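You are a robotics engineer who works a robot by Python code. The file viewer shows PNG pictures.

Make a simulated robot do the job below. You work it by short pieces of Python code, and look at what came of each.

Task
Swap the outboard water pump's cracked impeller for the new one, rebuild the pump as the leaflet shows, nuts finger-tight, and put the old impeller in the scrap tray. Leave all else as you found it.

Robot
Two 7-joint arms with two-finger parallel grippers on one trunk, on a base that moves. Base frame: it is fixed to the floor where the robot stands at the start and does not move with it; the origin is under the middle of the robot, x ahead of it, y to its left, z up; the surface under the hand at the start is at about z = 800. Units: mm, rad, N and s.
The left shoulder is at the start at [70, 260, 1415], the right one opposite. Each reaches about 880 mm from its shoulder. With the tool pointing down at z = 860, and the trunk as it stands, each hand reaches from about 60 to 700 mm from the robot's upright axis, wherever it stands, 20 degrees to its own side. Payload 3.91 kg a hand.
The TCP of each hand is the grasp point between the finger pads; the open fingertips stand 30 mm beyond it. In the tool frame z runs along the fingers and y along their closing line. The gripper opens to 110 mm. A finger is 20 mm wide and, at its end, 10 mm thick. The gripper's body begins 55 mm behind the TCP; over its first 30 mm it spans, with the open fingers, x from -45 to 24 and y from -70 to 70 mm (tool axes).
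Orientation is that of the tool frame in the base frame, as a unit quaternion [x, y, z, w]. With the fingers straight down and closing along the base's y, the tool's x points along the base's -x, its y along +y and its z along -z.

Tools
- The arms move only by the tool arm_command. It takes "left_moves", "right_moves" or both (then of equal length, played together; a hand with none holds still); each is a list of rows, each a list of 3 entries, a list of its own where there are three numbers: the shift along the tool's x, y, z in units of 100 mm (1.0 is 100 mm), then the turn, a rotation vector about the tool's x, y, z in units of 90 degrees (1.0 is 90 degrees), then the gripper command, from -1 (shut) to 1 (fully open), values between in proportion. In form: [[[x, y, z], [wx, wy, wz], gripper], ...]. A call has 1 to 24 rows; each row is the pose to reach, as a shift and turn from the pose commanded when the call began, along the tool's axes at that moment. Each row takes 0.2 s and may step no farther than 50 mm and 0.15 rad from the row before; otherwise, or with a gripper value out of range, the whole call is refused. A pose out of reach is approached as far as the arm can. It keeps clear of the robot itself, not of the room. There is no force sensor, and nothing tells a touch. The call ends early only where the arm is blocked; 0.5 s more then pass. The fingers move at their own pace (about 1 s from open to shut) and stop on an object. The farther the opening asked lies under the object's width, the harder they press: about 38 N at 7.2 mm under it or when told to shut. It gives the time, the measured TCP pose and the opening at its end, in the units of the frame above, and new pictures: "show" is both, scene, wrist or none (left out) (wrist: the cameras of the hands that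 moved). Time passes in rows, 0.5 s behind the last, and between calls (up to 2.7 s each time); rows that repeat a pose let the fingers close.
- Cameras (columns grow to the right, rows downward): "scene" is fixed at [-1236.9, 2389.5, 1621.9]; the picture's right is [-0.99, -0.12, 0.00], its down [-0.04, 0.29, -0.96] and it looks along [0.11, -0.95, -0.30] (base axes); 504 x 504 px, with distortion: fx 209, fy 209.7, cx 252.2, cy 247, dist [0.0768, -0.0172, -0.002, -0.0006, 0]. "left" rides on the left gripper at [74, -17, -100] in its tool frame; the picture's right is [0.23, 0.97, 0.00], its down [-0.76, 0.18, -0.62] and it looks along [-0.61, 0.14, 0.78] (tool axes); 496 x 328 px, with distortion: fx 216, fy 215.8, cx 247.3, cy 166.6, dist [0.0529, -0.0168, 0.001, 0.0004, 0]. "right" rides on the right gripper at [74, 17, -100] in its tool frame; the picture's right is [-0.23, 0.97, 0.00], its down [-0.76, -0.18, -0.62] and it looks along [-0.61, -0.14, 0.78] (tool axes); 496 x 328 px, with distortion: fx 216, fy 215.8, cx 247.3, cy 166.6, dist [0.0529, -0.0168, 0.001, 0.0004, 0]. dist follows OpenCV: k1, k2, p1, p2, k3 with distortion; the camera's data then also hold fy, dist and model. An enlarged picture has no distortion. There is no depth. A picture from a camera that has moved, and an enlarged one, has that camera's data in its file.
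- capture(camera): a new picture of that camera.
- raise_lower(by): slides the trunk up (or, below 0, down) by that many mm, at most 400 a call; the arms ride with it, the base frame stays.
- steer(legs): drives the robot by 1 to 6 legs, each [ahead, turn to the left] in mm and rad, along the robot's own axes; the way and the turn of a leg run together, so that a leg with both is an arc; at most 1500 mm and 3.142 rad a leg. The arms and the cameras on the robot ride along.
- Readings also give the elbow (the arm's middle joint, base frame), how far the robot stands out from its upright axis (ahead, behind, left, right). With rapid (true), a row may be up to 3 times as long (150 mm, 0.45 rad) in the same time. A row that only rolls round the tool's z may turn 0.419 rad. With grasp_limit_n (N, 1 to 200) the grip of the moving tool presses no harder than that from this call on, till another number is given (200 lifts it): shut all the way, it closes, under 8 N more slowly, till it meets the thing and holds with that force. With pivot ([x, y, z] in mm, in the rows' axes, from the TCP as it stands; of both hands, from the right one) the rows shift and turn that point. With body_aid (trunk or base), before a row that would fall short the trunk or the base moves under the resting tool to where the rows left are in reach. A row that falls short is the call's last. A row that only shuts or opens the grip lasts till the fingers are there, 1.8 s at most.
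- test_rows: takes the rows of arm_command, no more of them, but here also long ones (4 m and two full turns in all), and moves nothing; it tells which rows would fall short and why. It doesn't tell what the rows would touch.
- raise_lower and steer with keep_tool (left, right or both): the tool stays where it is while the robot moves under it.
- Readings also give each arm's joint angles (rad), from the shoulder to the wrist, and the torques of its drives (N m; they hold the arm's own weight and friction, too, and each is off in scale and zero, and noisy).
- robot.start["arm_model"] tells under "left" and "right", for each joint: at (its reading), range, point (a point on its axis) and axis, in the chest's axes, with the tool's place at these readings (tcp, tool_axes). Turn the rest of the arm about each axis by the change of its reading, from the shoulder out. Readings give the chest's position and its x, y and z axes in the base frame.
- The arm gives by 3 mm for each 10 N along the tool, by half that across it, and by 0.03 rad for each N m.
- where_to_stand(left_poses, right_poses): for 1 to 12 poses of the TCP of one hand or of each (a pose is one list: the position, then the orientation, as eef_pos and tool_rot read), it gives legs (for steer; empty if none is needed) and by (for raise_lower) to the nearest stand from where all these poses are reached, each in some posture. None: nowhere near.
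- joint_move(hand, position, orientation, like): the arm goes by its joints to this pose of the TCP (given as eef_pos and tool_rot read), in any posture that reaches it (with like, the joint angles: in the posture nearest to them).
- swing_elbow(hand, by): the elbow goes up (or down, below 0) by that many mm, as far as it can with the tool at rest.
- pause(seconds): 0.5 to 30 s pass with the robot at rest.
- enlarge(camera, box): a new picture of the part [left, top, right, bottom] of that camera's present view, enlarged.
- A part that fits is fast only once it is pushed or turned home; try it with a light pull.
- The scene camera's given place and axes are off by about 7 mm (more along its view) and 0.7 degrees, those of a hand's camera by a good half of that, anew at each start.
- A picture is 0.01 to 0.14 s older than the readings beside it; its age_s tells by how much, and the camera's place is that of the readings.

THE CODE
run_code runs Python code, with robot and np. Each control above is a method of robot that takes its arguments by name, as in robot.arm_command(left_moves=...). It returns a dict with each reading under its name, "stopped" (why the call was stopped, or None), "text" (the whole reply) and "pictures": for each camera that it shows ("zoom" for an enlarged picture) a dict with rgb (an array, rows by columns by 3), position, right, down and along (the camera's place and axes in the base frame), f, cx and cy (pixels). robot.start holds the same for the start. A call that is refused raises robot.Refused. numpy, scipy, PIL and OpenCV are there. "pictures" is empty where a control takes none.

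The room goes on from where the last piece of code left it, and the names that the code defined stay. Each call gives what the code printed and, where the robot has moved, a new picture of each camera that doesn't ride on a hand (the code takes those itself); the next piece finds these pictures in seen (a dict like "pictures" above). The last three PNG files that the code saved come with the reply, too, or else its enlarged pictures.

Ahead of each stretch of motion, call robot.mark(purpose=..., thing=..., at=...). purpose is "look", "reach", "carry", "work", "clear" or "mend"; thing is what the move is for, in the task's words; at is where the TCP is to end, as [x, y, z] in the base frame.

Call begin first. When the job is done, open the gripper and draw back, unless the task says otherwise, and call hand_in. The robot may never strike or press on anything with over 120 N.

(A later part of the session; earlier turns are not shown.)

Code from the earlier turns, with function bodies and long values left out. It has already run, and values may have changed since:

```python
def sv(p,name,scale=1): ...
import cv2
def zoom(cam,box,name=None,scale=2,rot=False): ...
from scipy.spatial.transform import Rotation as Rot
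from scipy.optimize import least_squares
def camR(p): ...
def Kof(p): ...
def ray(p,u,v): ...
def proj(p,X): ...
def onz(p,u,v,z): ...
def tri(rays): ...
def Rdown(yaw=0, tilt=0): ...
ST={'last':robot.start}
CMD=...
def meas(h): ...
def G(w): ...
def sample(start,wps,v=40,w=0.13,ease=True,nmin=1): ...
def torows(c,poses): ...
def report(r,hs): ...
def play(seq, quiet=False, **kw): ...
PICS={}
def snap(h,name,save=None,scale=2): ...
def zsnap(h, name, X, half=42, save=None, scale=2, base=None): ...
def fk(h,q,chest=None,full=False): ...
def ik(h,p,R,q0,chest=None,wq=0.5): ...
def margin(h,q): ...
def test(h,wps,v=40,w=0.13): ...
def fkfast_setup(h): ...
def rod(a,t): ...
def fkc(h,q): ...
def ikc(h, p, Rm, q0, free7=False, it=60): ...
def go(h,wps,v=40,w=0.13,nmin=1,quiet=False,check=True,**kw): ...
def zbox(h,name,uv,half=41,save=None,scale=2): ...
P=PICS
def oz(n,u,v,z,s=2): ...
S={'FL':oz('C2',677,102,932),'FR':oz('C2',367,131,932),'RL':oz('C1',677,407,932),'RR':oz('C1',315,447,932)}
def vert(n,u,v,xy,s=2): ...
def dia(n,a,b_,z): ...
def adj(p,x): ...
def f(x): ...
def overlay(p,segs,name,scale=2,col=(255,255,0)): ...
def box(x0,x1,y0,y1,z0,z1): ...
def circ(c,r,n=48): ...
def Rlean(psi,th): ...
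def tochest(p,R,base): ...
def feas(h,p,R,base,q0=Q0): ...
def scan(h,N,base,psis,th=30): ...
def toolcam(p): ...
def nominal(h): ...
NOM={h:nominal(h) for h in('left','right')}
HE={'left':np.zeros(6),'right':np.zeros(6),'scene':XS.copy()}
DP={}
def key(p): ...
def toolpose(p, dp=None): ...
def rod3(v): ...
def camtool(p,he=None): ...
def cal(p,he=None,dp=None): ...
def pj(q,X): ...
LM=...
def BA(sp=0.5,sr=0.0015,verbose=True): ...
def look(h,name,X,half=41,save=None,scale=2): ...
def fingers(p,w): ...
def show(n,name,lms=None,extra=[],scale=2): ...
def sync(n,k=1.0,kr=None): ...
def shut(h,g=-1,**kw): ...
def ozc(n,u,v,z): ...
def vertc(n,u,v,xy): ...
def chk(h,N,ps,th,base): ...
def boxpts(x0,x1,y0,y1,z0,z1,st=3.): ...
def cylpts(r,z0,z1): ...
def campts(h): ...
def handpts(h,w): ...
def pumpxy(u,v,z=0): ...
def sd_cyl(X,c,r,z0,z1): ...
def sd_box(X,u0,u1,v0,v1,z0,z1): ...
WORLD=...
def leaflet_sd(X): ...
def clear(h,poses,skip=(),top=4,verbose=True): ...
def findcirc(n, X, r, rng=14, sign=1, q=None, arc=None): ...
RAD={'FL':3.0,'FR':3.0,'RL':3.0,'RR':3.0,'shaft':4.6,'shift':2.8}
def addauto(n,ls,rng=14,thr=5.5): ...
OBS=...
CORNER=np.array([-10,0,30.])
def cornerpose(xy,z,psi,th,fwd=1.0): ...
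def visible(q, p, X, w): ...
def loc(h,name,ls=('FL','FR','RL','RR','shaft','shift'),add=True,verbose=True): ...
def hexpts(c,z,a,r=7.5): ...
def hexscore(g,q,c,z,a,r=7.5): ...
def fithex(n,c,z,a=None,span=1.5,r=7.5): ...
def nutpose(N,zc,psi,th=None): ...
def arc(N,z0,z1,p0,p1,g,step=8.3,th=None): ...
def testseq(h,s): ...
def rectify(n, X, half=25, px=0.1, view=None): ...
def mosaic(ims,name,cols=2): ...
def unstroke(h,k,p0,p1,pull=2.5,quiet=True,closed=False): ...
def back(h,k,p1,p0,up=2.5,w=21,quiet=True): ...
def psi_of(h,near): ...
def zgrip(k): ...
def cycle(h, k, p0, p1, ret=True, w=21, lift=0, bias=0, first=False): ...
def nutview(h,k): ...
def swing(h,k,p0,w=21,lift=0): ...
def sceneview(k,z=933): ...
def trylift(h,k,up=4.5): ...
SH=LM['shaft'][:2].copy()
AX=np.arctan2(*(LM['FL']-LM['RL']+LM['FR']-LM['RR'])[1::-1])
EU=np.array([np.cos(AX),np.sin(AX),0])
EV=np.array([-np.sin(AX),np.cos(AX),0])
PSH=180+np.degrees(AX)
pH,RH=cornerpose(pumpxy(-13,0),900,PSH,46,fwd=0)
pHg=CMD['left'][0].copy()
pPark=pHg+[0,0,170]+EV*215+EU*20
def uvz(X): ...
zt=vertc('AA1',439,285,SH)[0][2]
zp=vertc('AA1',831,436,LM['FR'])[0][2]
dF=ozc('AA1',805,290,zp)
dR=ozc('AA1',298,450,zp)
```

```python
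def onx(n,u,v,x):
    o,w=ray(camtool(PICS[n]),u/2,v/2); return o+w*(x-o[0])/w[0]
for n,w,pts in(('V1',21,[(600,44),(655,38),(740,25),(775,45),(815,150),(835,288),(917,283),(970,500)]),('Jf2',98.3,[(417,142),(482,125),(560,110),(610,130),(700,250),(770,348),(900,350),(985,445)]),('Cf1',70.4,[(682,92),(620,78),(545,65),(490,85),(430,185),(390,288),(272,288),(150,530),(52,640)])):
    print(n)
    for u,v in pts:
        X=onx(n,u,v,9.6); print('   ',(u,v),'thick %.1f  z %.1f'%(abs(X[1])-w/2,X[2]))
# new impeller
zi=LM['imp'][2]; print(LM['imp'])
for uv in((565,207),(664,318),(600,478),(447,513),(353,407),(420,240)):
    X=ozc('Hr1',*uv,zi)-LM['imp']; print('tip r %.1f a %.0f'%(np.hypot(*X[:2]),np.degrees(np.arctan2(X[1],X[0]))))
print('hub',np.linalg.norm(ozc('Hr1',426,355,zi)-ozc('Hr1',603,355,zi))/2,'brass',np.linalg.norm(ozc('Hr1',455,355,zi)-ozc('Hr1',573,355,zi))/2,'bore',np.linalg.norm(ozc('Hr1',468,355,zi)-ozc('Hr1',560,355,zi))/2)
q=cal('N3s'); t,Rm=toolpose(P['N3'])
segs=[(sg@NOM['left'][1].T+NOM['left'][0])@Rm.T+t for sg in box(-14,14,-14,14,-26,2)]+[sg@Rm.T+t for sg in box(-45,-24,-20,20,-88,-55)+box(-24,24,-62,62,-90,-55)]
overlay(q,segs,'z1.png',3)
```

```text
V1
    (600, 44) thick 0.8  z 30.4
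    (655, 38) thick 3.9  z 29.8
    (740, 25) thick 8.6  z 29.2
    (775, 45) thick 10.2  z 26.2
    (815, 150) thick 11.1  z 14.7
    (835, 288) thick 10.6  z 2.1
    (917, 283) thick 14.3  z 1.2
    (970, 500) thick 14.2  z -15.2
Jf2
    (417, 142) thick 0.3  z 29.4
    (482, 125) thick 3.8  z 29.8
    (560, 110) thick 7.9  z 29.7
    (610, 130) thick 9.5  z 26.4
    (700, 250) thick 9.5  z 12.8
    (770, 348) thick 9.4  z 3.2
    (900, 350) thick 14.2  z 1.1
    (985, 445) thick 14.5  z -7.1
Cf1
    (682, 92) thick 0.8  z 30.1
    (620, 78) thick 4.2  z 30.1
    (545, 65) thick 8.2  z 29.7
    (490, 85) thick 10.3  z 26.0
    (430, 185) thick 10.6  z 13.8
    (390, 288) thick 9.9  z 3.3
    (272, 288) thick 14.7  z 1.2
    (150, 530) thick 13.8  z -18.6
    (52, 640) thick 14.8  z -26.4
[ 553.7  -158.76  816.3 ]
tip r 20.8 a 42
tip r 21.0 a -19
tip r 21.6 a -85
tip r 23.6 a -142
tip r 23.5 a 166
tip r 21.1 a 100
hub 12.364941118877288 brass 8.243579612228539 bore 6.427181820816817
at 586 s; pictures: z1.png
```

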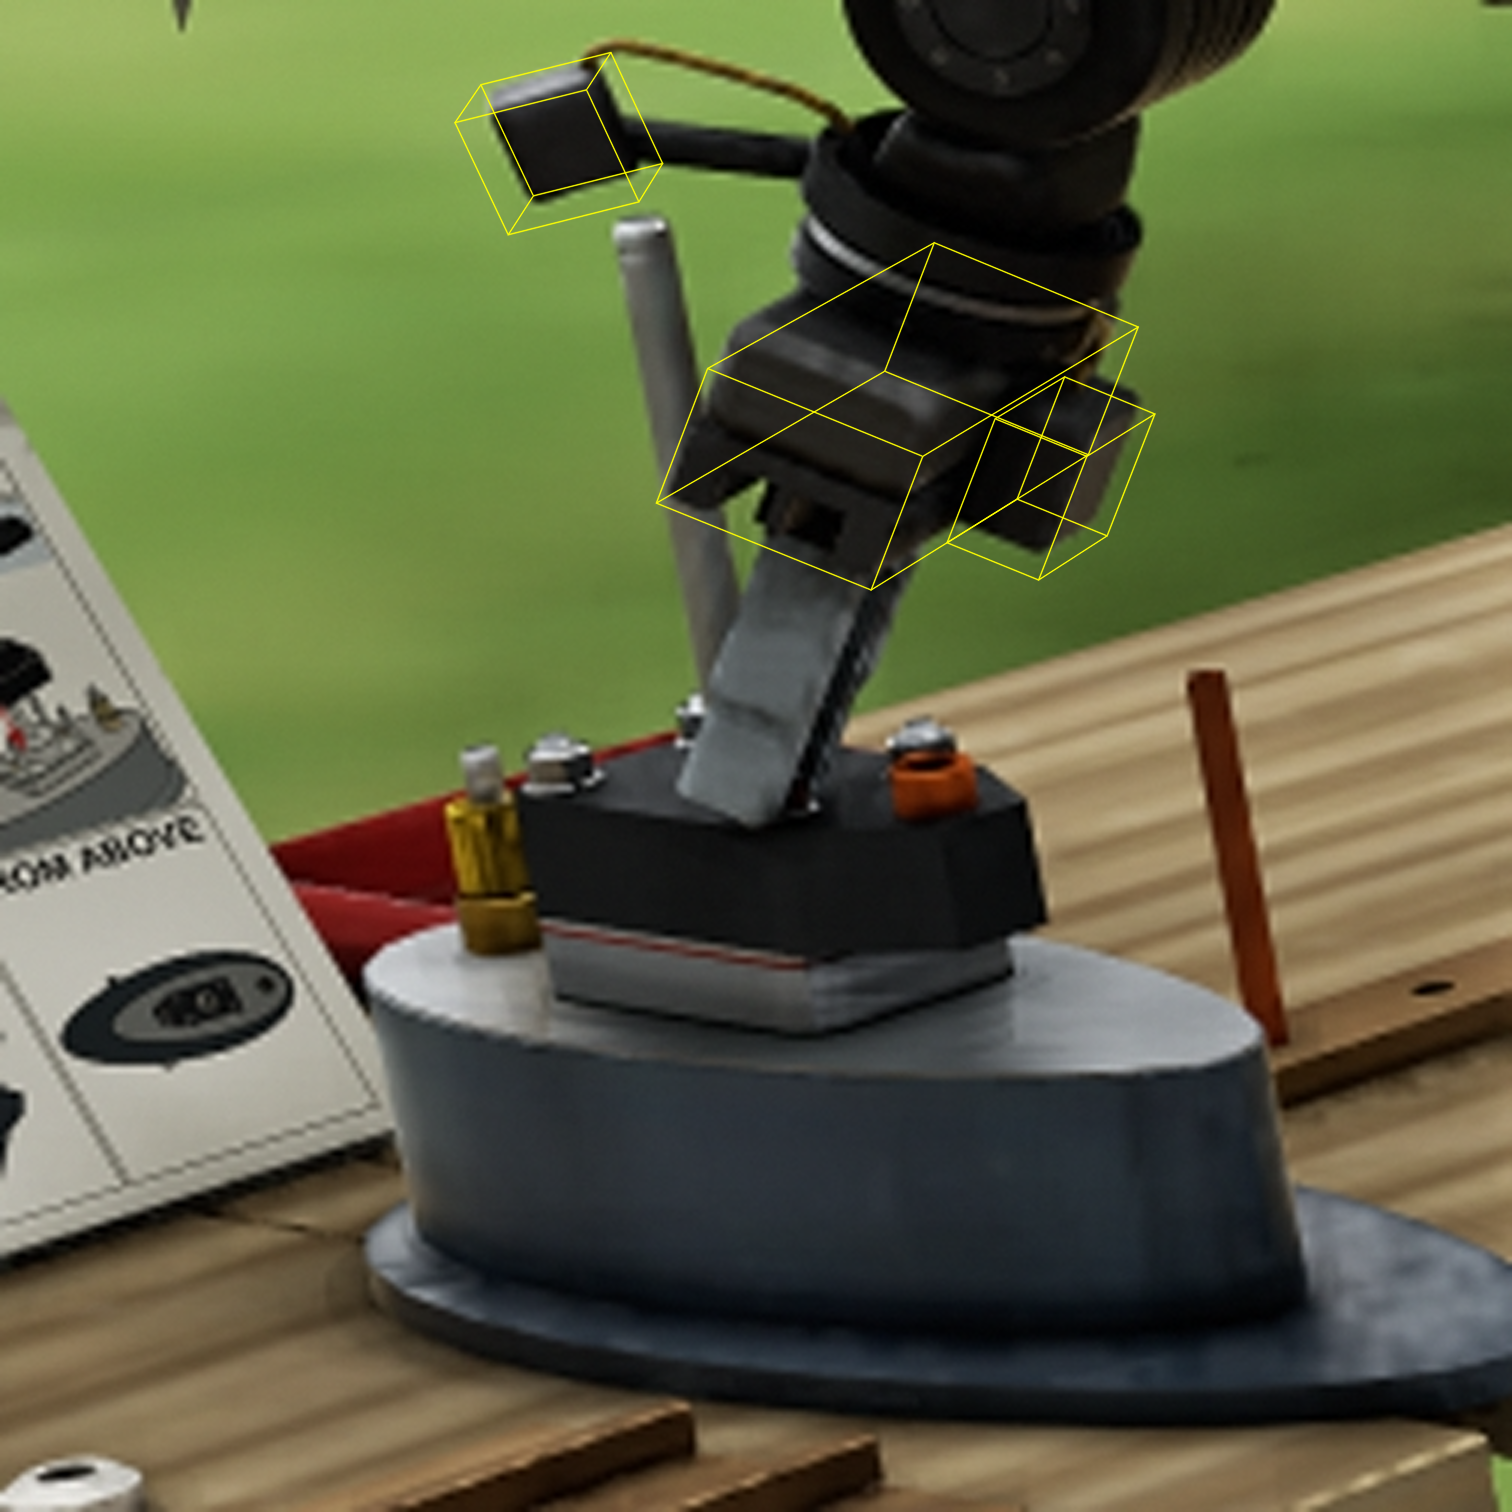

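```python
_F=boxpts(-10,10,0,10,1,30,1.2); _F[:,1]*=(10.3+4.2*np.clip((27-_F[:,2])/26,0,1))/10
_U=boxpts(-10.5,10.5,0,14.6,-55,1,1.6)
_B=np.concatenate([boxpts(-24,24,-68,68,-90,-55,4.),boxpts(-45,-24,-21,21,-90,-55,3.),cylpts(40,-135,-90),cylpts(55,-240,-135)])
def campts(h):
    t0,M0=NOM[h]; return np.concatenate([boxpts(-13,13,-13,13,-26,2)@M0.T+t0+d for d in(np.zeros(3),HE[h][3:])])
_C={h:campts(h) for h in NOM}
del WORLD['housing'],WORLD['grom']
WORLD['base']=('b',-45,45,-29,29,870,895); WORLD['case']=('b',-150,115,-48,48,800,877)
WORLD['dF']=('c',pumpxy(36.1,0)[:2],3.8,880,903.8); WORLD['dR']=('c',pumpxy(-36.1,0)[:2],3.8,880,903.8)
for k in S: WORLD[k]=('c',LM[k][:2],3.75,880,938.7)
WORLD['shaft']=('c',SH,6.2,870,1063.6)
A0=np.degrees(AX); res=[]
keep=('FL','FR','RL','RR','dF','dR','shaft','tube','base','case'); skip=[k for k in list(WORLD)+['leaflet'] if k not in keep]
for al in(-52,-54,-56,-58,-122,-124,-126,-128):
    for th in(48,55,62):
        for f_,zc in((0,900),(0,904),(-3,901)):
            p,R=cornerpose(SH,zc,A0+al,th,fwd=f_)
            res.append((round(clear('right',[(p,R,G(51))],skip,verbose=False),1),round(clear('right',[(p,R,G(45.5))],skip,verbose=False),1),al,th,f_,zc))
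res.sort(key=lambda r:-min(r[0],r[1]+0.5)); 
for r_ in res[:14]: print(r_)
```

```text
(-0.0, 0.4, -56, 62, -3, 901)
(-0.0, 0.4, -124, 62, -3, 901)
(-0.4, 1.7, -54, 62, -3, 901)
(-0.2, -0.9, -58, 55, -3, 901)
(-0.2, -0.9, -58, 62, 0, 900)
(-0.2, -0.9, -58, 62, 0, 904)
(0.3, -0.9, -58, 62, -3, 901)
(-0.2, -0.9, -122, 55, -3, 901)
(-0.2, -0.9, -122, 62, 0, 900)
(-0.2, -0.9, -122, 62, 0, 904)
(0.3, -0.9, -122, 62, -3, 901)
(-0.4, 1.7, -126, 62, -3, 901)
(-0.6, 0.4, -56, 55, -3, 901)
(-0.6, 0.4, -56, 62, 0, 900)
at 586 s; pictures: none, as the robot has not moved
```

```python
for th in(40,42,44,46):
    for f_,zc in((0,903),(0,905),(0,907),(2,904)):
        p,R=cornerpose(SH,zc,PSH,th,fwd=f_); print(th,f_,zc,end=' '); clear('left',[(p,R,G(45)),(p,R,G(56))],skip,top=3)
snap('left','AB','a.png')
print('rails',[uvz(ozc('C',u,v,z)) for u,v,z in((603,122,803),(607,47,813),(610,60,813),(990,72,803))])
print([uvz(ozc('L0',u,v,z)) for u,v,z in((318,135,803),(332,70,812),(332,80,812),(385,0,812),(793,172,803),(700,278,812),(750,227,812))])
print([uvz(ozc('L0z',u,v,z)) for u,v,z in((729,286,803),(756,143,812),(755,170,812),(873,5,812))])
```

```text
40 0 903 clear left [('shaft', (1.6, 'cam', 1)), ('RL', (1.7, 'finger', 0)), ('RR', (1.7, 'finger', 0))]
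40 0 905 clear left [('shaft', (1.6, 'cam', 1)), ('RL', (2.9, 'finger', 0)), ('RR', (2.9, 'finger', 0))]
40 0 907 clear left [('shaft', (1.6, 'cam', 1)), ('RL', (4.1, 'finger', 0)), ('RR', (4.1, 'finger', 0))]
40 2 904 clear left [('shaft', (0.8, 'cam', 0)), ('RL', (3.8, 'finger', 0)), ('RR', (3.8, 'finger', 0))]
42 0 903 clear left [('RL', (0.4, 'finger', 0)), ('RR', (0.4, 'finger', 0)), ('shaft', (5.2, 'cam', 0))]
42 0 905 clear left [('RL', (1.4, 'finger', 0)), ('RR', (1.4, 'finger', 0)), ('shaft', (5.2, 'cam', 0))]
42 0 907 clear left [('RR', (2.6, 'finger', 0)), ('RL', (2.7, 'finger', 0)), ('shaft', (5.2, 'cam', 0))]
42 2 904 clear left [('RL', (2.3, 'finger', 0)), ('RR', (2.3, 'finger', 0)), ('shaft', (3.7, 'cam', 1))]
44 0 903 clear left [('RR', (-0.5, 'finger', 0)), ('RL', (-0.4, 'finger', 0)), ('base', (8.0, 'tip', 0))]
44 0 905 clear left [('RL', (0.3, 'finger', 0)), ('RR', (0.3, 'finger', 0)), ('shaft', (9.9, 'cam', 1))]
44 0 907 clear left [('RL', (1.3, 'finger', 0)), ('RR', (1.3, 'finger', 0)), ('shaft', (9.9, 'cam', 1))]
44 2 904 clear left [('RL', (0.8, 'finger', 0)), ('RR', (0.8, 'finger', 0)), ('shaft', (8.1, 'cam', 1))]
46 0 903 clear left [('RR', (-1.2, 'finger', 0)), ('RL', (-1.1, 'finger', 0)), ('base', (8.0, 'tip', 0))]
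46 0 905 clear left [('RL', (-0.6, 'finger', 0)), ('RR', (-0.6, 'finger', 0)), ('base', (10.0, 'tip', 0))]
46 0 907 clear left [('RL', (0.3, 'finger', 0)), ('RR', (0.3, 'finger', 0)), ('base', (12.0, 'tip', 0))]
46 2 904 clear left [('RL', (-0.5, 'finger', 0)), ('RR', (-0.5, 'finger', 0)), ('base', (9.0, 'tip', 0))]
rails [array([-39.71, 110.89, 803.  ]), array([-94.35, 109.14, 813.  ]), array([-85.68, 111.94, 813.  ]), array([-38.65, 413.77, 803.  ])]
[array([-40.11, 110.65, 803.  ]), array([-92.16, 110.94, 812.  ]), array([-85.99, 112.54, 812.  ]), array([-148.15,  131.52,  812.  ]), array([-199.28,  471.62,  803.  ]), array([-89.39, 472.83, 812.  ]), array([-149.03,  472.82,  812.  ])]
[array([-39.96, 110.47, 803.  ]), array([-92.05, 109.02, 812.  ]), array([-84.14, 110.83, 812.  ]), array([-145.28,  130.8 ,  812.  ])]
at 586 s; pictures: a.png
```

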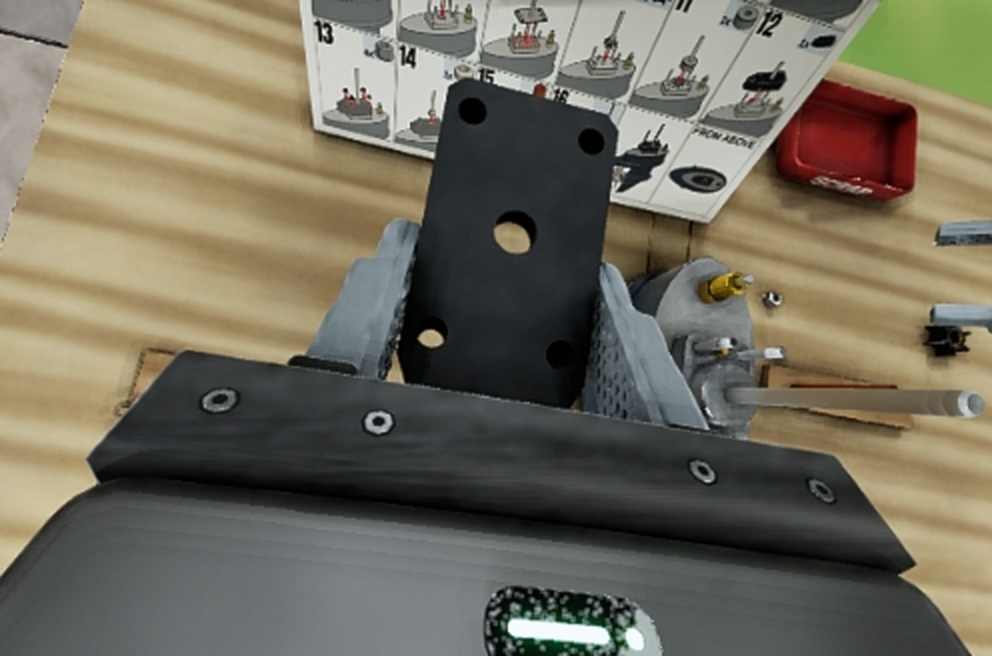

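```python
HOUS_AT=pumpxy(75,265,800)
pHp=pHg+(HOUS_AT-pumpxy(0,0,895))+[0,0,0.3]
c=CMD['left']; ST['held_left']=58
wp=[(pHp+[0,0,130],RH,-1),(pHp+[0,0,24],RH,-1),(pHp+[0,0,4],RH,-1,14),(pHp,RH,-1,4)]
clear('left',sample(c,wp),top=4); ST['held_left']=0
robot.mark(purpose='carry',thing='pump housing',at=list(pHp))
go('left',wp); print(ST['last']['left_joint torques'])
look('left','AC1',HOUS_AT+[0,0,30],100,'z1.png')
look('scene','ACs',HOUS_AT+[0,0,30],18,'z2.png')
```

```text
clear left [('table', (5.8, 'tip', 9)), ('rails', (29.0, 'body', 9)), ('ring', (33.7, 'finger', 9)), ('nRR', (44.5, 'tip', 9))]
left t 589.0 pos [639.4 442.3 834.1] err [-0.69  1.32  0.27] roterr(deg,world) [0.27 0.02 0.24] w 57.8 q [0.805, 0.51, -1.513, 0.791, -0.101, 0.049, -1.943]
[20.48, 3.73, 5.78, 2.09, 1.9, 0.17, 0.04]
at 589 s; pictures: scene, z1.png, z2.png
```

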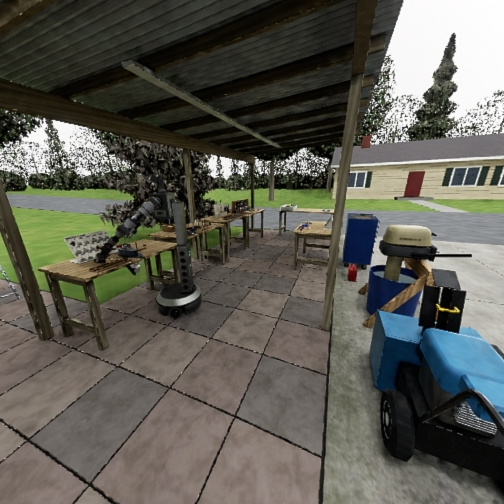

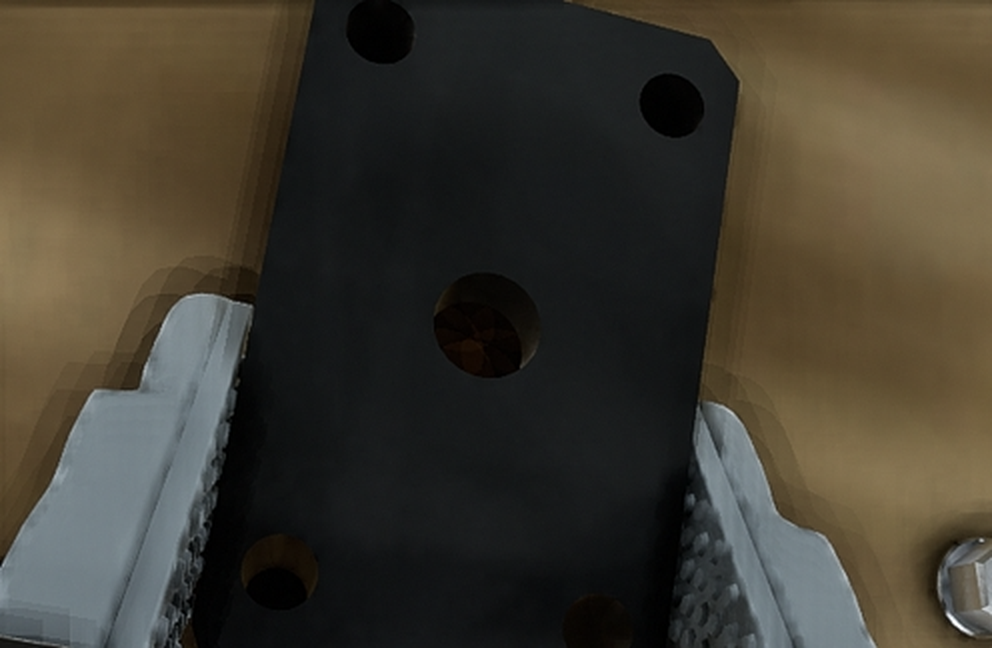

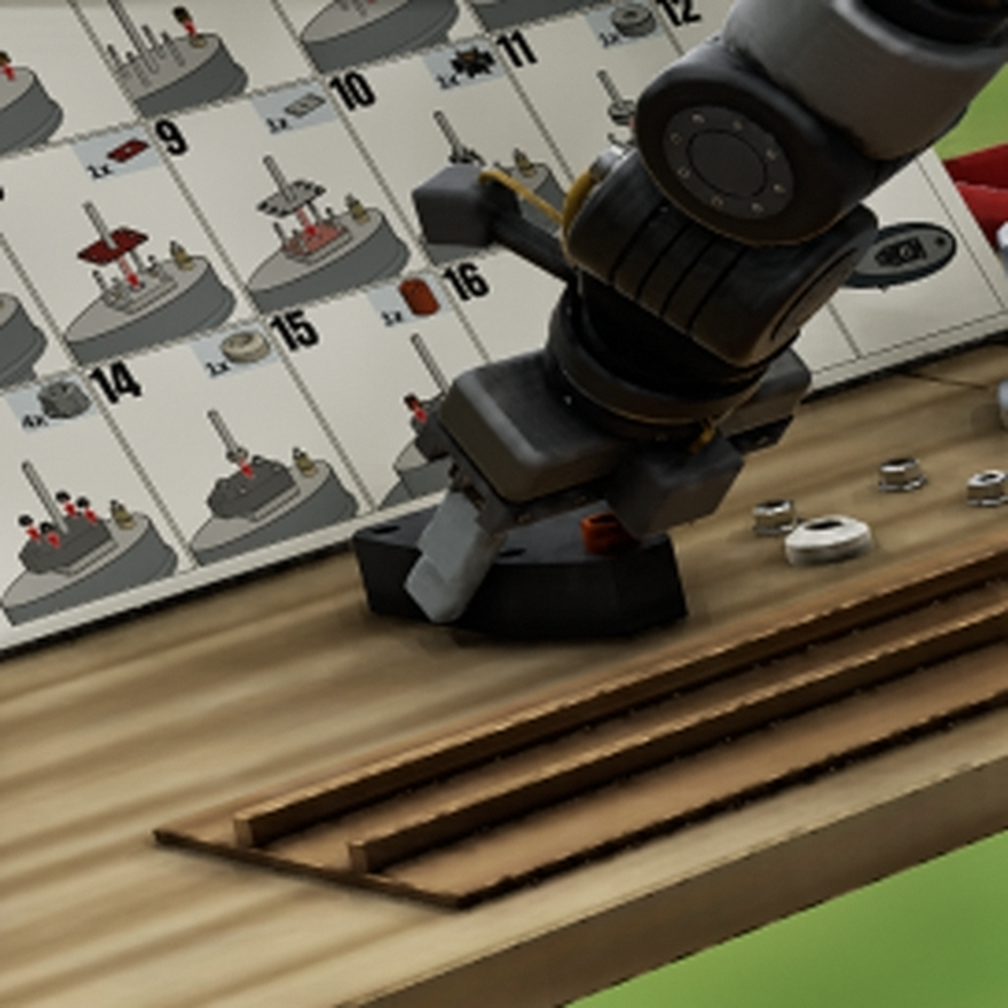

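```python
play({'left':[(pHp-[0,0,0.5],RH,-1),(pHp-[0,0,0.5],RH,G(74))]}); HOUS_PICK=(CMD['left'][0].copy(),RH)
look('left','AC2',HOUS_AT+[0,0,30],100,'z1.png')
u0,v0,_=uvz(HOUS_AT); WORLD['hous']=('b',u0-82,u0+48,v0-29,v0+29,800,831); WORLD['hgrom']=('c',pumpxy(u0-63.5,v0)[:2],9,800,845)
WORLD['cup']=('c',SH,23.4,890,915.1)
pC,RC=cornerpose(SH,906.5,PSH,42,fwd=0)
c=CMD['left']
wp=[(c[0]+[0,0,45],RH,G(74),25),(c[0]-EU*60-EV*60+[0,0,150],RH,G(66)),(pC+EV*50-EU*48+[0,0,72],RC,G(60)),(pC-EU*36+[0,0,58],RC,G(60),28),(pC+[0,0,38],RC,G(60),16)]
clear('left',sample(c,wp),top=5)
robot.mark(purpose='reach',thing='steel cup over the impeller',at=list(pC))
go('left',wp)
t,Rm=loc('left','AD',ls=('FL','FR','RL','RR','shift'))
look('left','AD1',[*SH,915],80); show('AD1','z2.png',extra=fingers(P['AD1'],60)+[circ([*SH,915.1],23.4)])
```

```text
left t 589.6 pos [639.2 441.4 834.7] err [-0.89  0.42  1.37] roterr(deg,world) [0.17 0.04 0.19] w 73.9 q [0.805, 0.508, -1.513, 0.791, -0.101, 0.049, -1.941]
clear left [('hous', (7.9, 'tip', 0)), ('table', (17.6, 'tip', 0)), ('shaft', (21.4, 'tip', 10)), ('RL', (22.6, 'tip', 12)), ('RR', (22.6, 'tip', 12))]
left t 593.1 pos [513.5 198.9 974.4] err [ 0.18 -1.59  0.91] roterr(deg,world) [ 0.04 -0.06  0.11] w 59.8 q [0.845, 0.579, -1.559, 1.943, -0.332, -1.025, -1.609]
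loc AD ['FL', 'shift'] res [-1.09  0.46  1.04 -0.19] corr [-0.37  0.25  0.07] vs cmd [-0.75 -0.73  0.36] [ 0.15 -0.15  0.16]
AD1 FR 724 61
AD1 RL 310 562
AD1 RR 631 617
AD1 ring 518 309
at 593 s; pictures: scene, z1.png, z2.png
```

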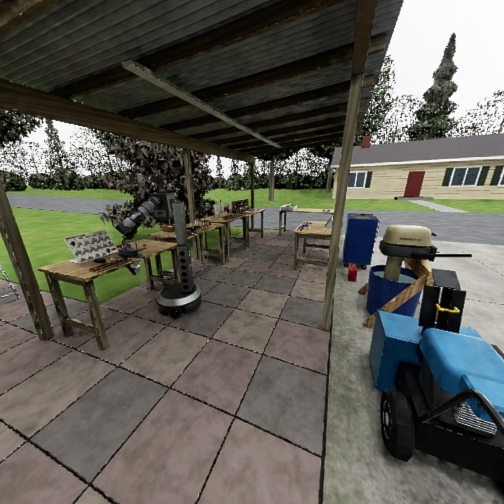

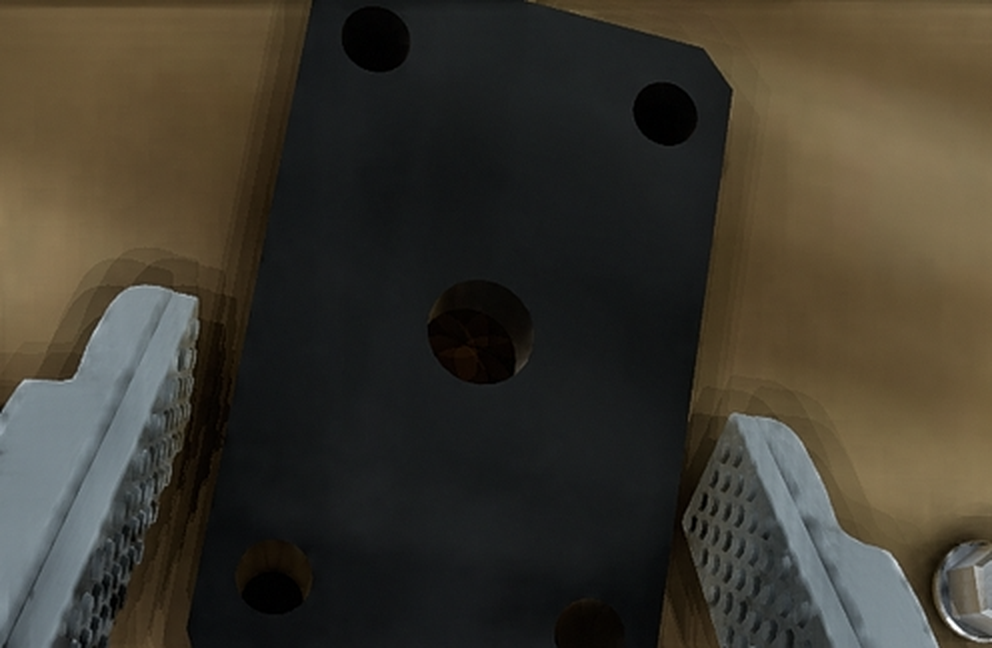

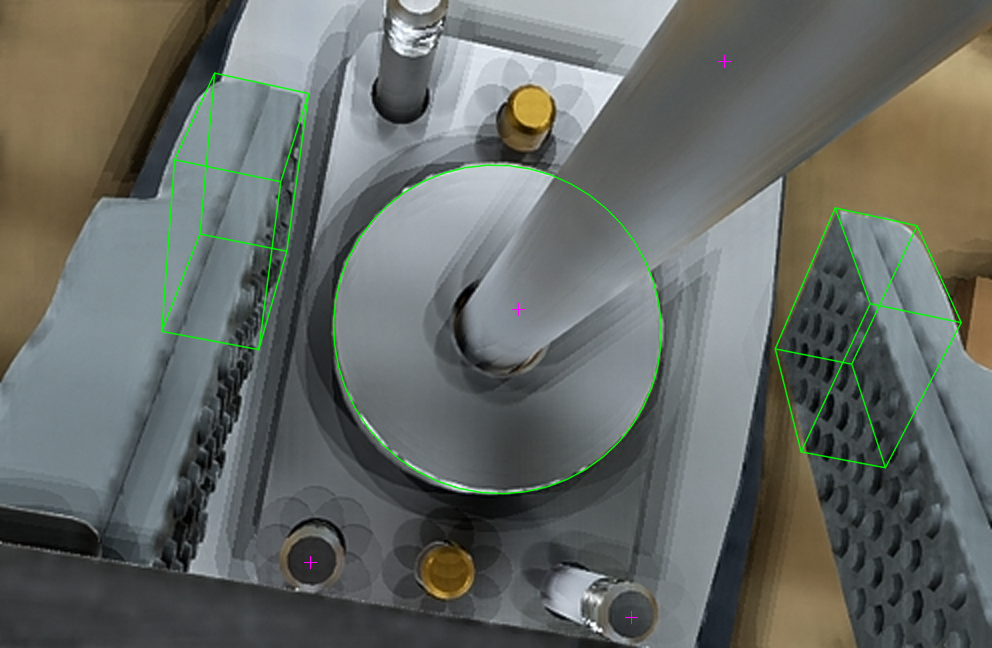

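```python
def findcirc_best(n,X,r,rng,signs=(1,-1,0)):
    o=[findcirc(n,X,r,rng,s) for s in (1,-1)]; return max(o,key=lambda a:a[1])
def loc(h,name,ls=('FL','FR','RL','RR','shaft','shift'),add=True,verbose=True):
    b0=snap(h,name); w=ST['last'][h+'_grip_width']; q=cal(b0); ob=[]
    for l in ls:
        if not visible(q,b0,LM[l],w): continue
        n=name+'_'+l; zbox(h,n,proj(q,LM[l])[0],41); d=np.linalg.norm(LM[l]-q['position'])
        uv,s=findcirc_best(n,LM[l],RAD[l],int(3.2*1280/d))
        if s>4.5: ob.append((n,l,*uv))
        elif verbose: print('  weak',l,round(s,1))
    def solve(ob):
        def f(x): return np.r_[np.concatenate([(pj(cal(n,None,x),LM[l])*2-[u,v])/2.5 for n,l,u,v in ob]+[[]]),x[:3]/0.002,x[3:]/0.7]
        return least_squares(f,np.zeros(6),x_scale=[.01]*3+[3]*3,loss='soft_l1',f_scale=2)
    s=solve(ob)
    while len(ob)>2 and np.abs(s.fun[:2*len(ob)]).max()>2:
        i=int(np.abs(s.fun[:2*len(ob)]).argmax()//2); print('  drop',ob[i][1]); ob.pop(i); s=solve(ob)
    DP[key(b0)]=s.x
    if add: OBS.extend(ob)
    t,Rm=toolpose(b0)
    if verbose: print('loc',name,[o[1] for o in ob],'res',s.fun[:2*len(ob)]*2.5,'corr',s.x[3:],'vs cmd',t-CMD[h][0],np.degrees((Rot.from_matrix(Rm)*CMD[h][1].inv()).as_rotvec()))
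    return t,Rm
go('left',[(pC+[0.5,0.3,0],RC,G(55))],v=10)
t,Rm=loc('left','AE',ls=('FL','FR','RL','RR','shift')); print('corner',uvz(t+Rm@CORNER))
clear('left',[(t,Rot.from_matrix(Rm),G(45))],skip=('cup',))
look('right','AE1',[*SH,915],60,'z1.png')
look('scene','AEs',[*SH,980],20,'z2.png')
```

```text
left t 594.5 pos [514.4 200.8 935.6] err [0.58 0.01 0.11] roterr(deg,world) [0.01 0.05 0.21] w 55.8 q [0.806, 0.559, -1.634, 1.84, -0.133, -0.958, -1.747]
loc AE ['FL', 'shift'] res [-0.29  1.03  0.62 -0.91] corr [-0.43 -0.33  0.38] vs cmd [-0.38 -0.09  0.27] [ 0.1  -0.18  0.19]
corner [  0.14   0.34 906.81]
clear left [('RR', (2.5, 'finger', 0)), ('RL', (2.6, 'finger', 0)), ('shaft', (5.4, 'cam', 0)), ('base', (11.7, 'tip', 0))]
at 595 s; pictures: scene, z1.png, z2.png
```

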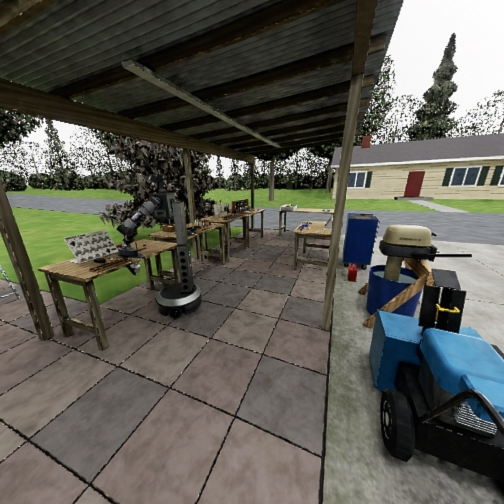

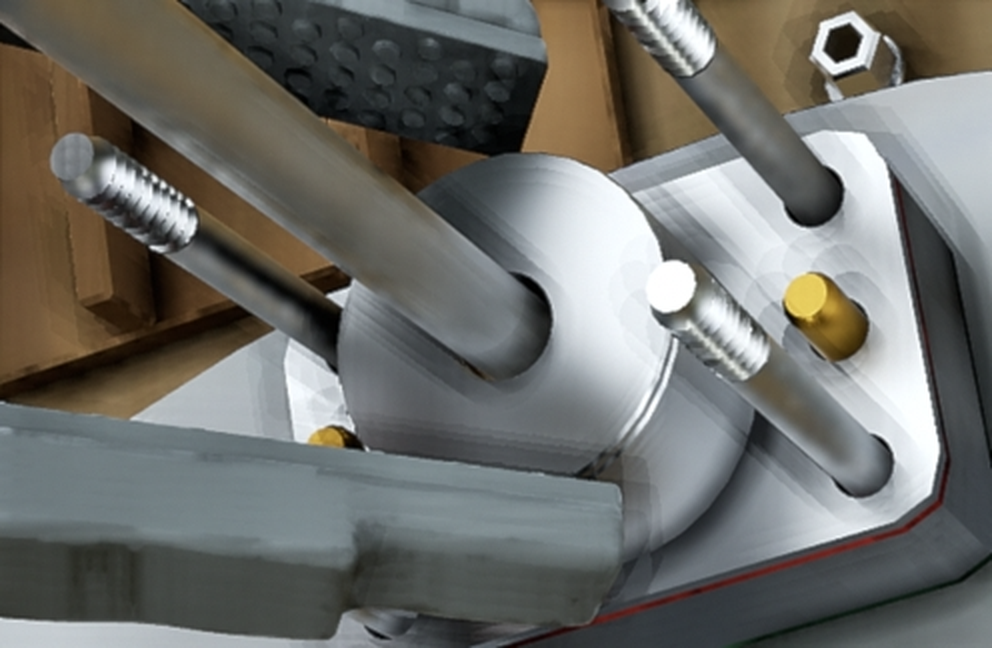

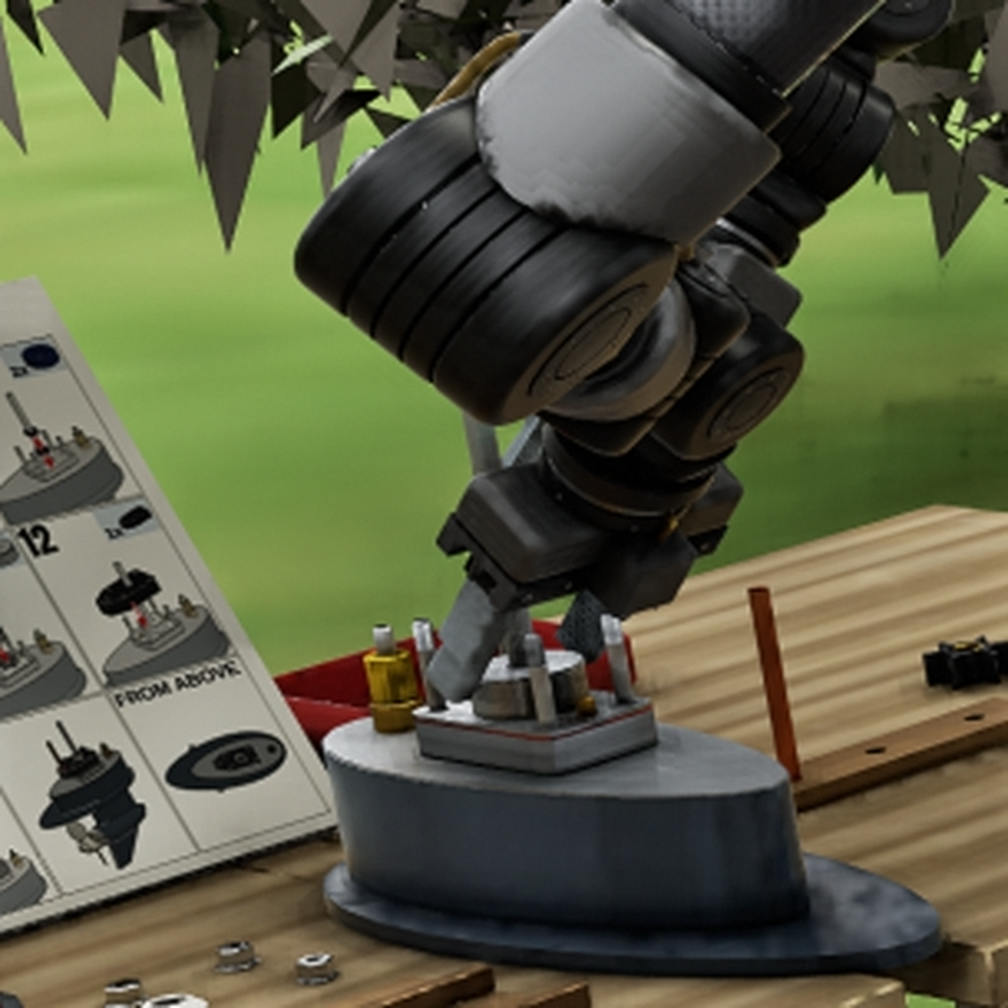

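```python
shut('left'); pCg=CMD['left'][0].copy()
t,Rm=loc('left','AF0',ls=('FL','FR','RL','RR','shift')); CUP_SEAT=(t.copy(),Rm.copy()); print(ST['last']['left_joint torques'])
look('left','AF1',[*SH,915],60,'z1.png')
robot.mark(purpose='work',thing='steel cup over the impeller',at=list(pCg+[0,0,180]))
go('left',[(pCg+[0,0,28],RC,-1)],v=5); print(ST['last']['left_joint torques'])
look('left','AF2',[*SH,943],60,'z2.png')
look('right','AF3',[*SH,915],60,'z3.png')
```

```text
left t 595.6 pos [514.7 200.5 935.4] err [ 0.88 -0.29 -0.09] roterr(deg,world) [0.01 0.05 0.21] w 46.6 q [0.806, 0.559, -1.634, 1.838, -0.133, -0.958, -1.747]
loc AF0 ['FL', 'shift'] res [-0.68  0.61  1.11 -0.45] corr [-0.41 -0.36  0.34] vs cmd [-0.04 -0.49  0.03] [ 0.09 -0.15  0.16]
[15.34, 0.65, 6.73, 5.05, 1.23, -0.03, 0.02]
left t 597.3 pos [513.6 200.7 963.5] err [-0.22 -0.09  0.01] roterr(deg,world) [0.01 0.05 0.21] w 46.6 q [0.831, 0.576, -1.576, 1.915, -0.274, -1.007, -1.653]
[15.81, 0.88, 7.24, 5.26, 1.24, -0.1, 0.06]
at 597 s; pictures: scene, z1.png, z2.png, z3.png
```

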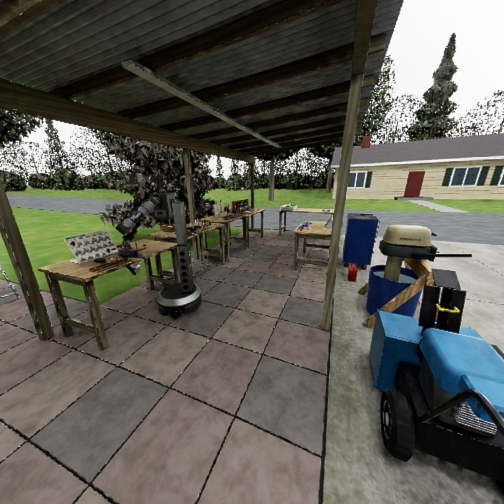

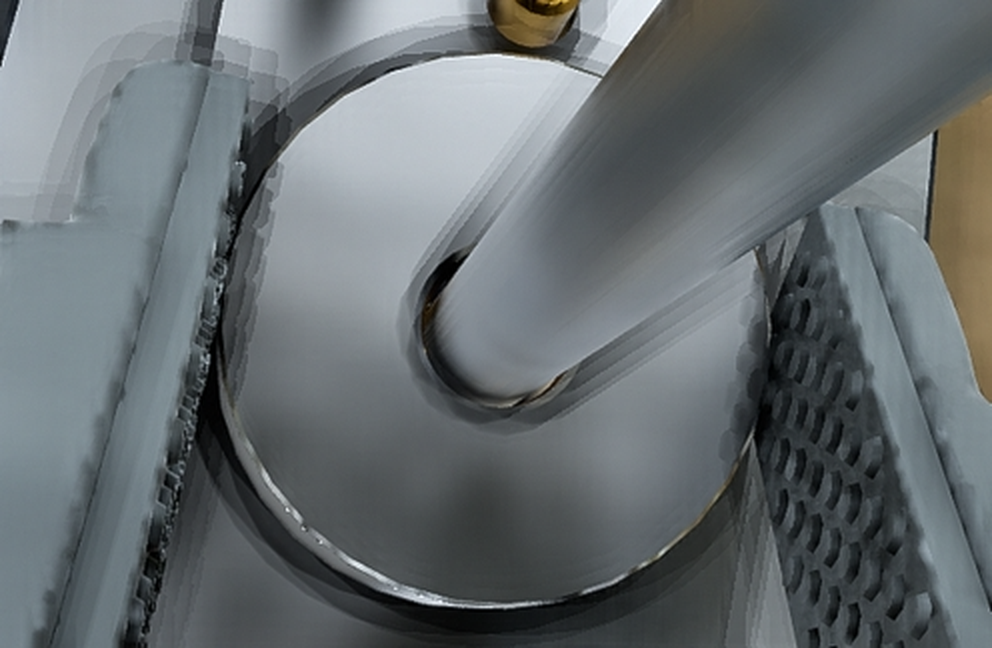

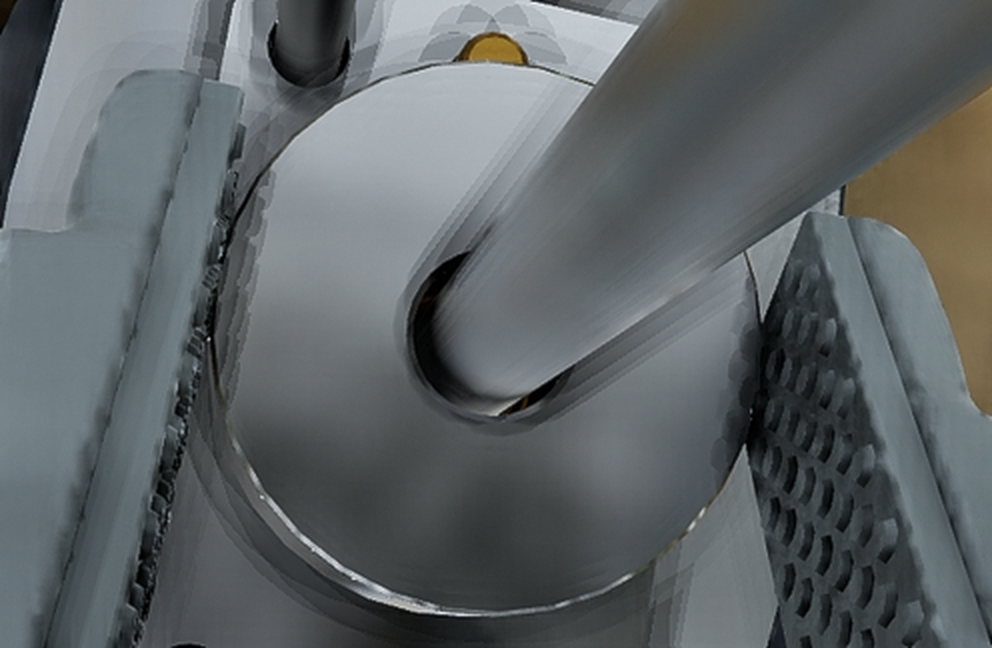

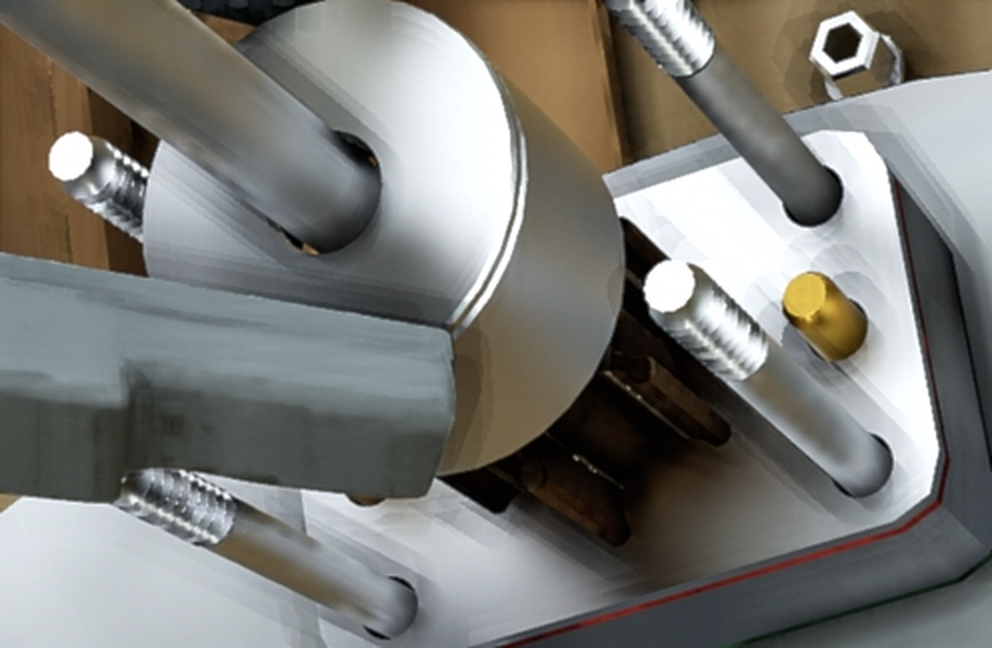

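```python
del WORLD['cup']
pPark=pCg+[0,0,165]+EV*200
go('left',[(pCg+[0,0,166],RC,-1,18),(pCg+[0,0,184],RC,-1,14),(pCg+[0,0,185]+EV*55,RC,-1),(pPark,RC,-1)])
look('left','AG0',pumpxy(0,200,915+165),60,'z1.png')
look('right','AG1',[*SH,905],41,'z2.png')
look('scene','AGs',[*SH,910],12,'z3.png')
```

```text
left t 600.8 pos [ 564.3  393.5 1100.3] err [-1.22 -0.5  -0.19] roterr(deg,world) [0.01 0.05 0.21] w 46.6 q [1.162, 0.96, -1.398, 1.939, -0.742, -0.518, -1.403]
at 601 s; pictures: scene, z1.png, z2.png, z3.png
```

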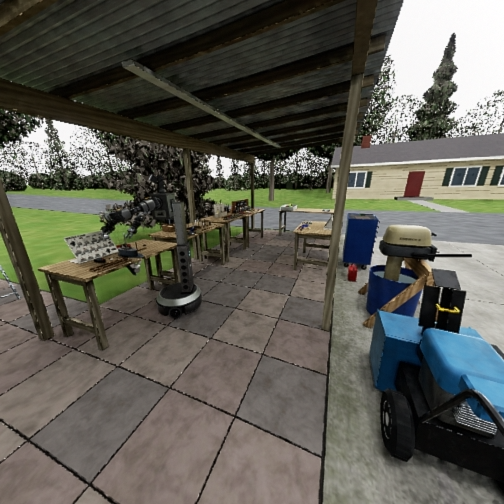

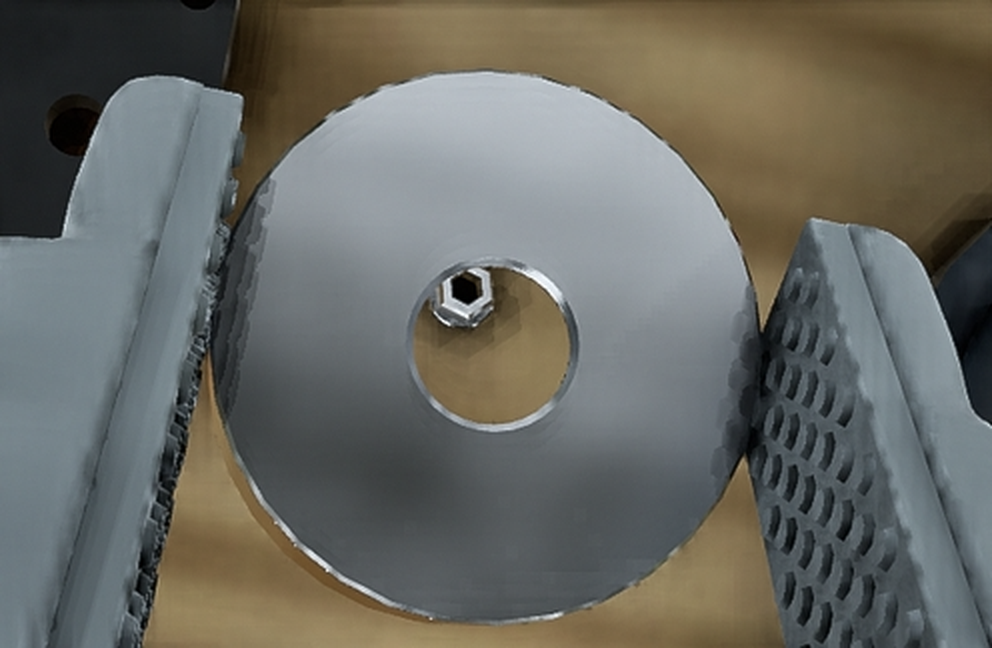

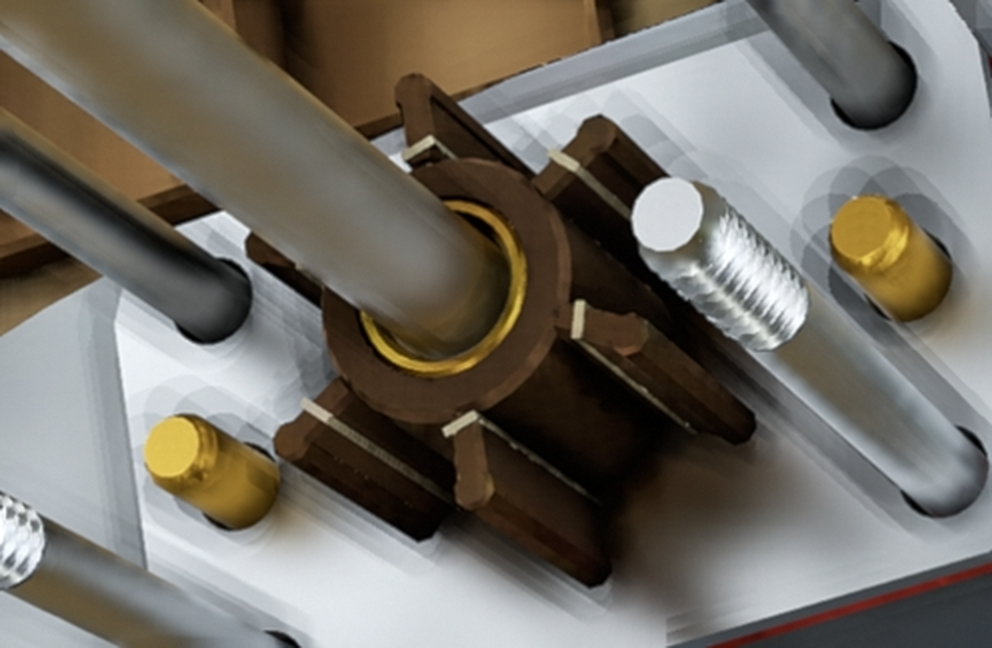

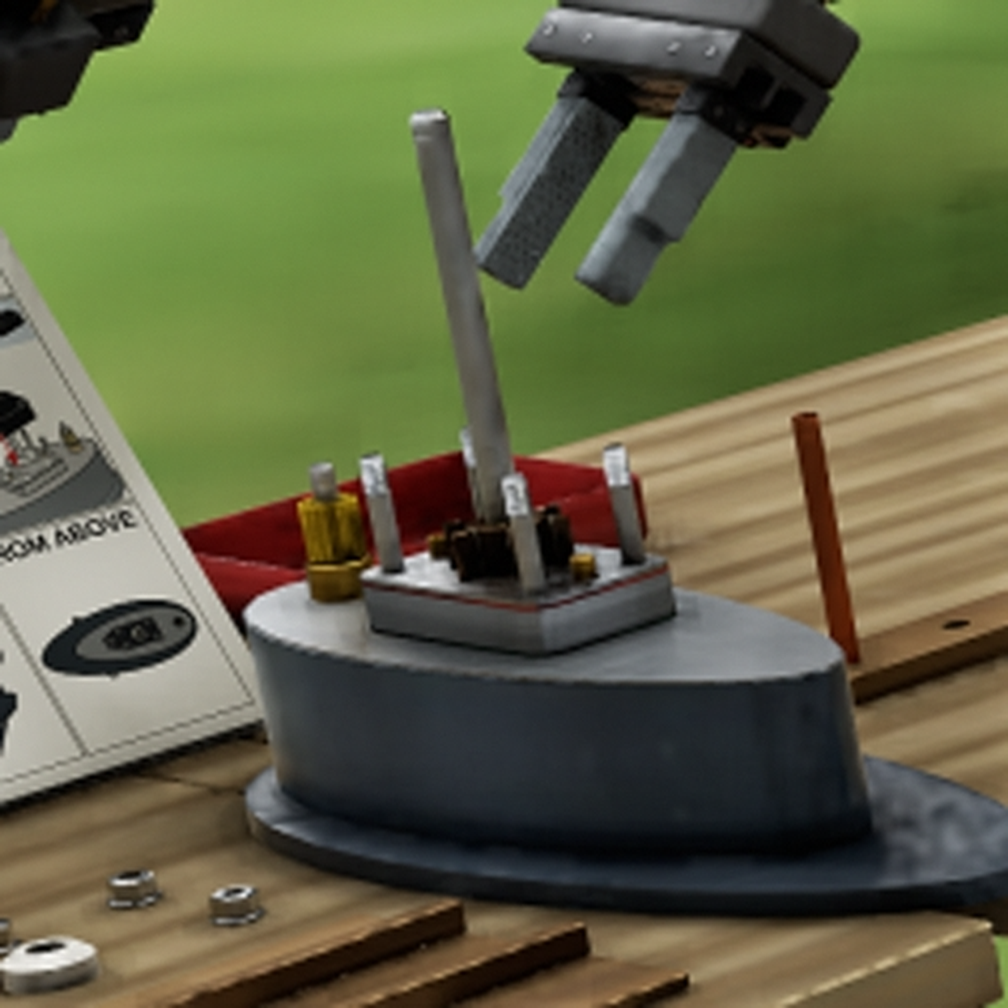

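```python
def topview(n,X,half=30,px=0.1):
    # picture resampled on the level plane through X: right = -y (world), up = +x
    q=cal(n); k=np.arange(-half,half,px); A,B=np.meshgrid(k,-k); W_=np.array(X)+A[...,None]*np.array([0,-1.,0])+B[...,None]*np.array([1.,0,0])
    D=W_-q['position']; z=D@q['along']; u=q['cx']+q['f']*(D@q['right'])/z-0.25; v=q['cy']+q['f']*(D@q['down'])/z-0.25
    return cv2.remap(PICS[n]['rgb'],u.astype(np.float32),v.astype(np.float32),cv2.INTER_CUBIC)
print(vertc('AG1',443,288,SH)); zi=vertc('AG1',443,288,SH)[0][2]
for uv in((413,92),(597,133),(628,335),(474,490),(292,442)):
    X=ozc('AG1',*uv,zi-0.3)-[*SH,0]; print('bulb r %.1f a %.1f'%(np.hypot(*X[:2]),np.degrees(np.arctan2(X[1],X[0]))))
gam=lambda im:(255*(im/255.)**0.55).astype(np.uint8)
look('right','AG2',LM['imp'],41)
mosaic([gam(topview('AG1',[*SH,zi])),gam(topview('Hr1',LM['imp']))],'z1.png')
```

```text
(array([525.68, 197.29, 912.21]), np.float64(0.15292388081599514))
bulb r 19.8 a 75.0
bulb r 19.8 a 15.7
bulb r 19.3 a -44.7
bulb r 19.3 a -105.4
bulb r 19.5 a -165.7
at 601 s; pictures: z1.png
```

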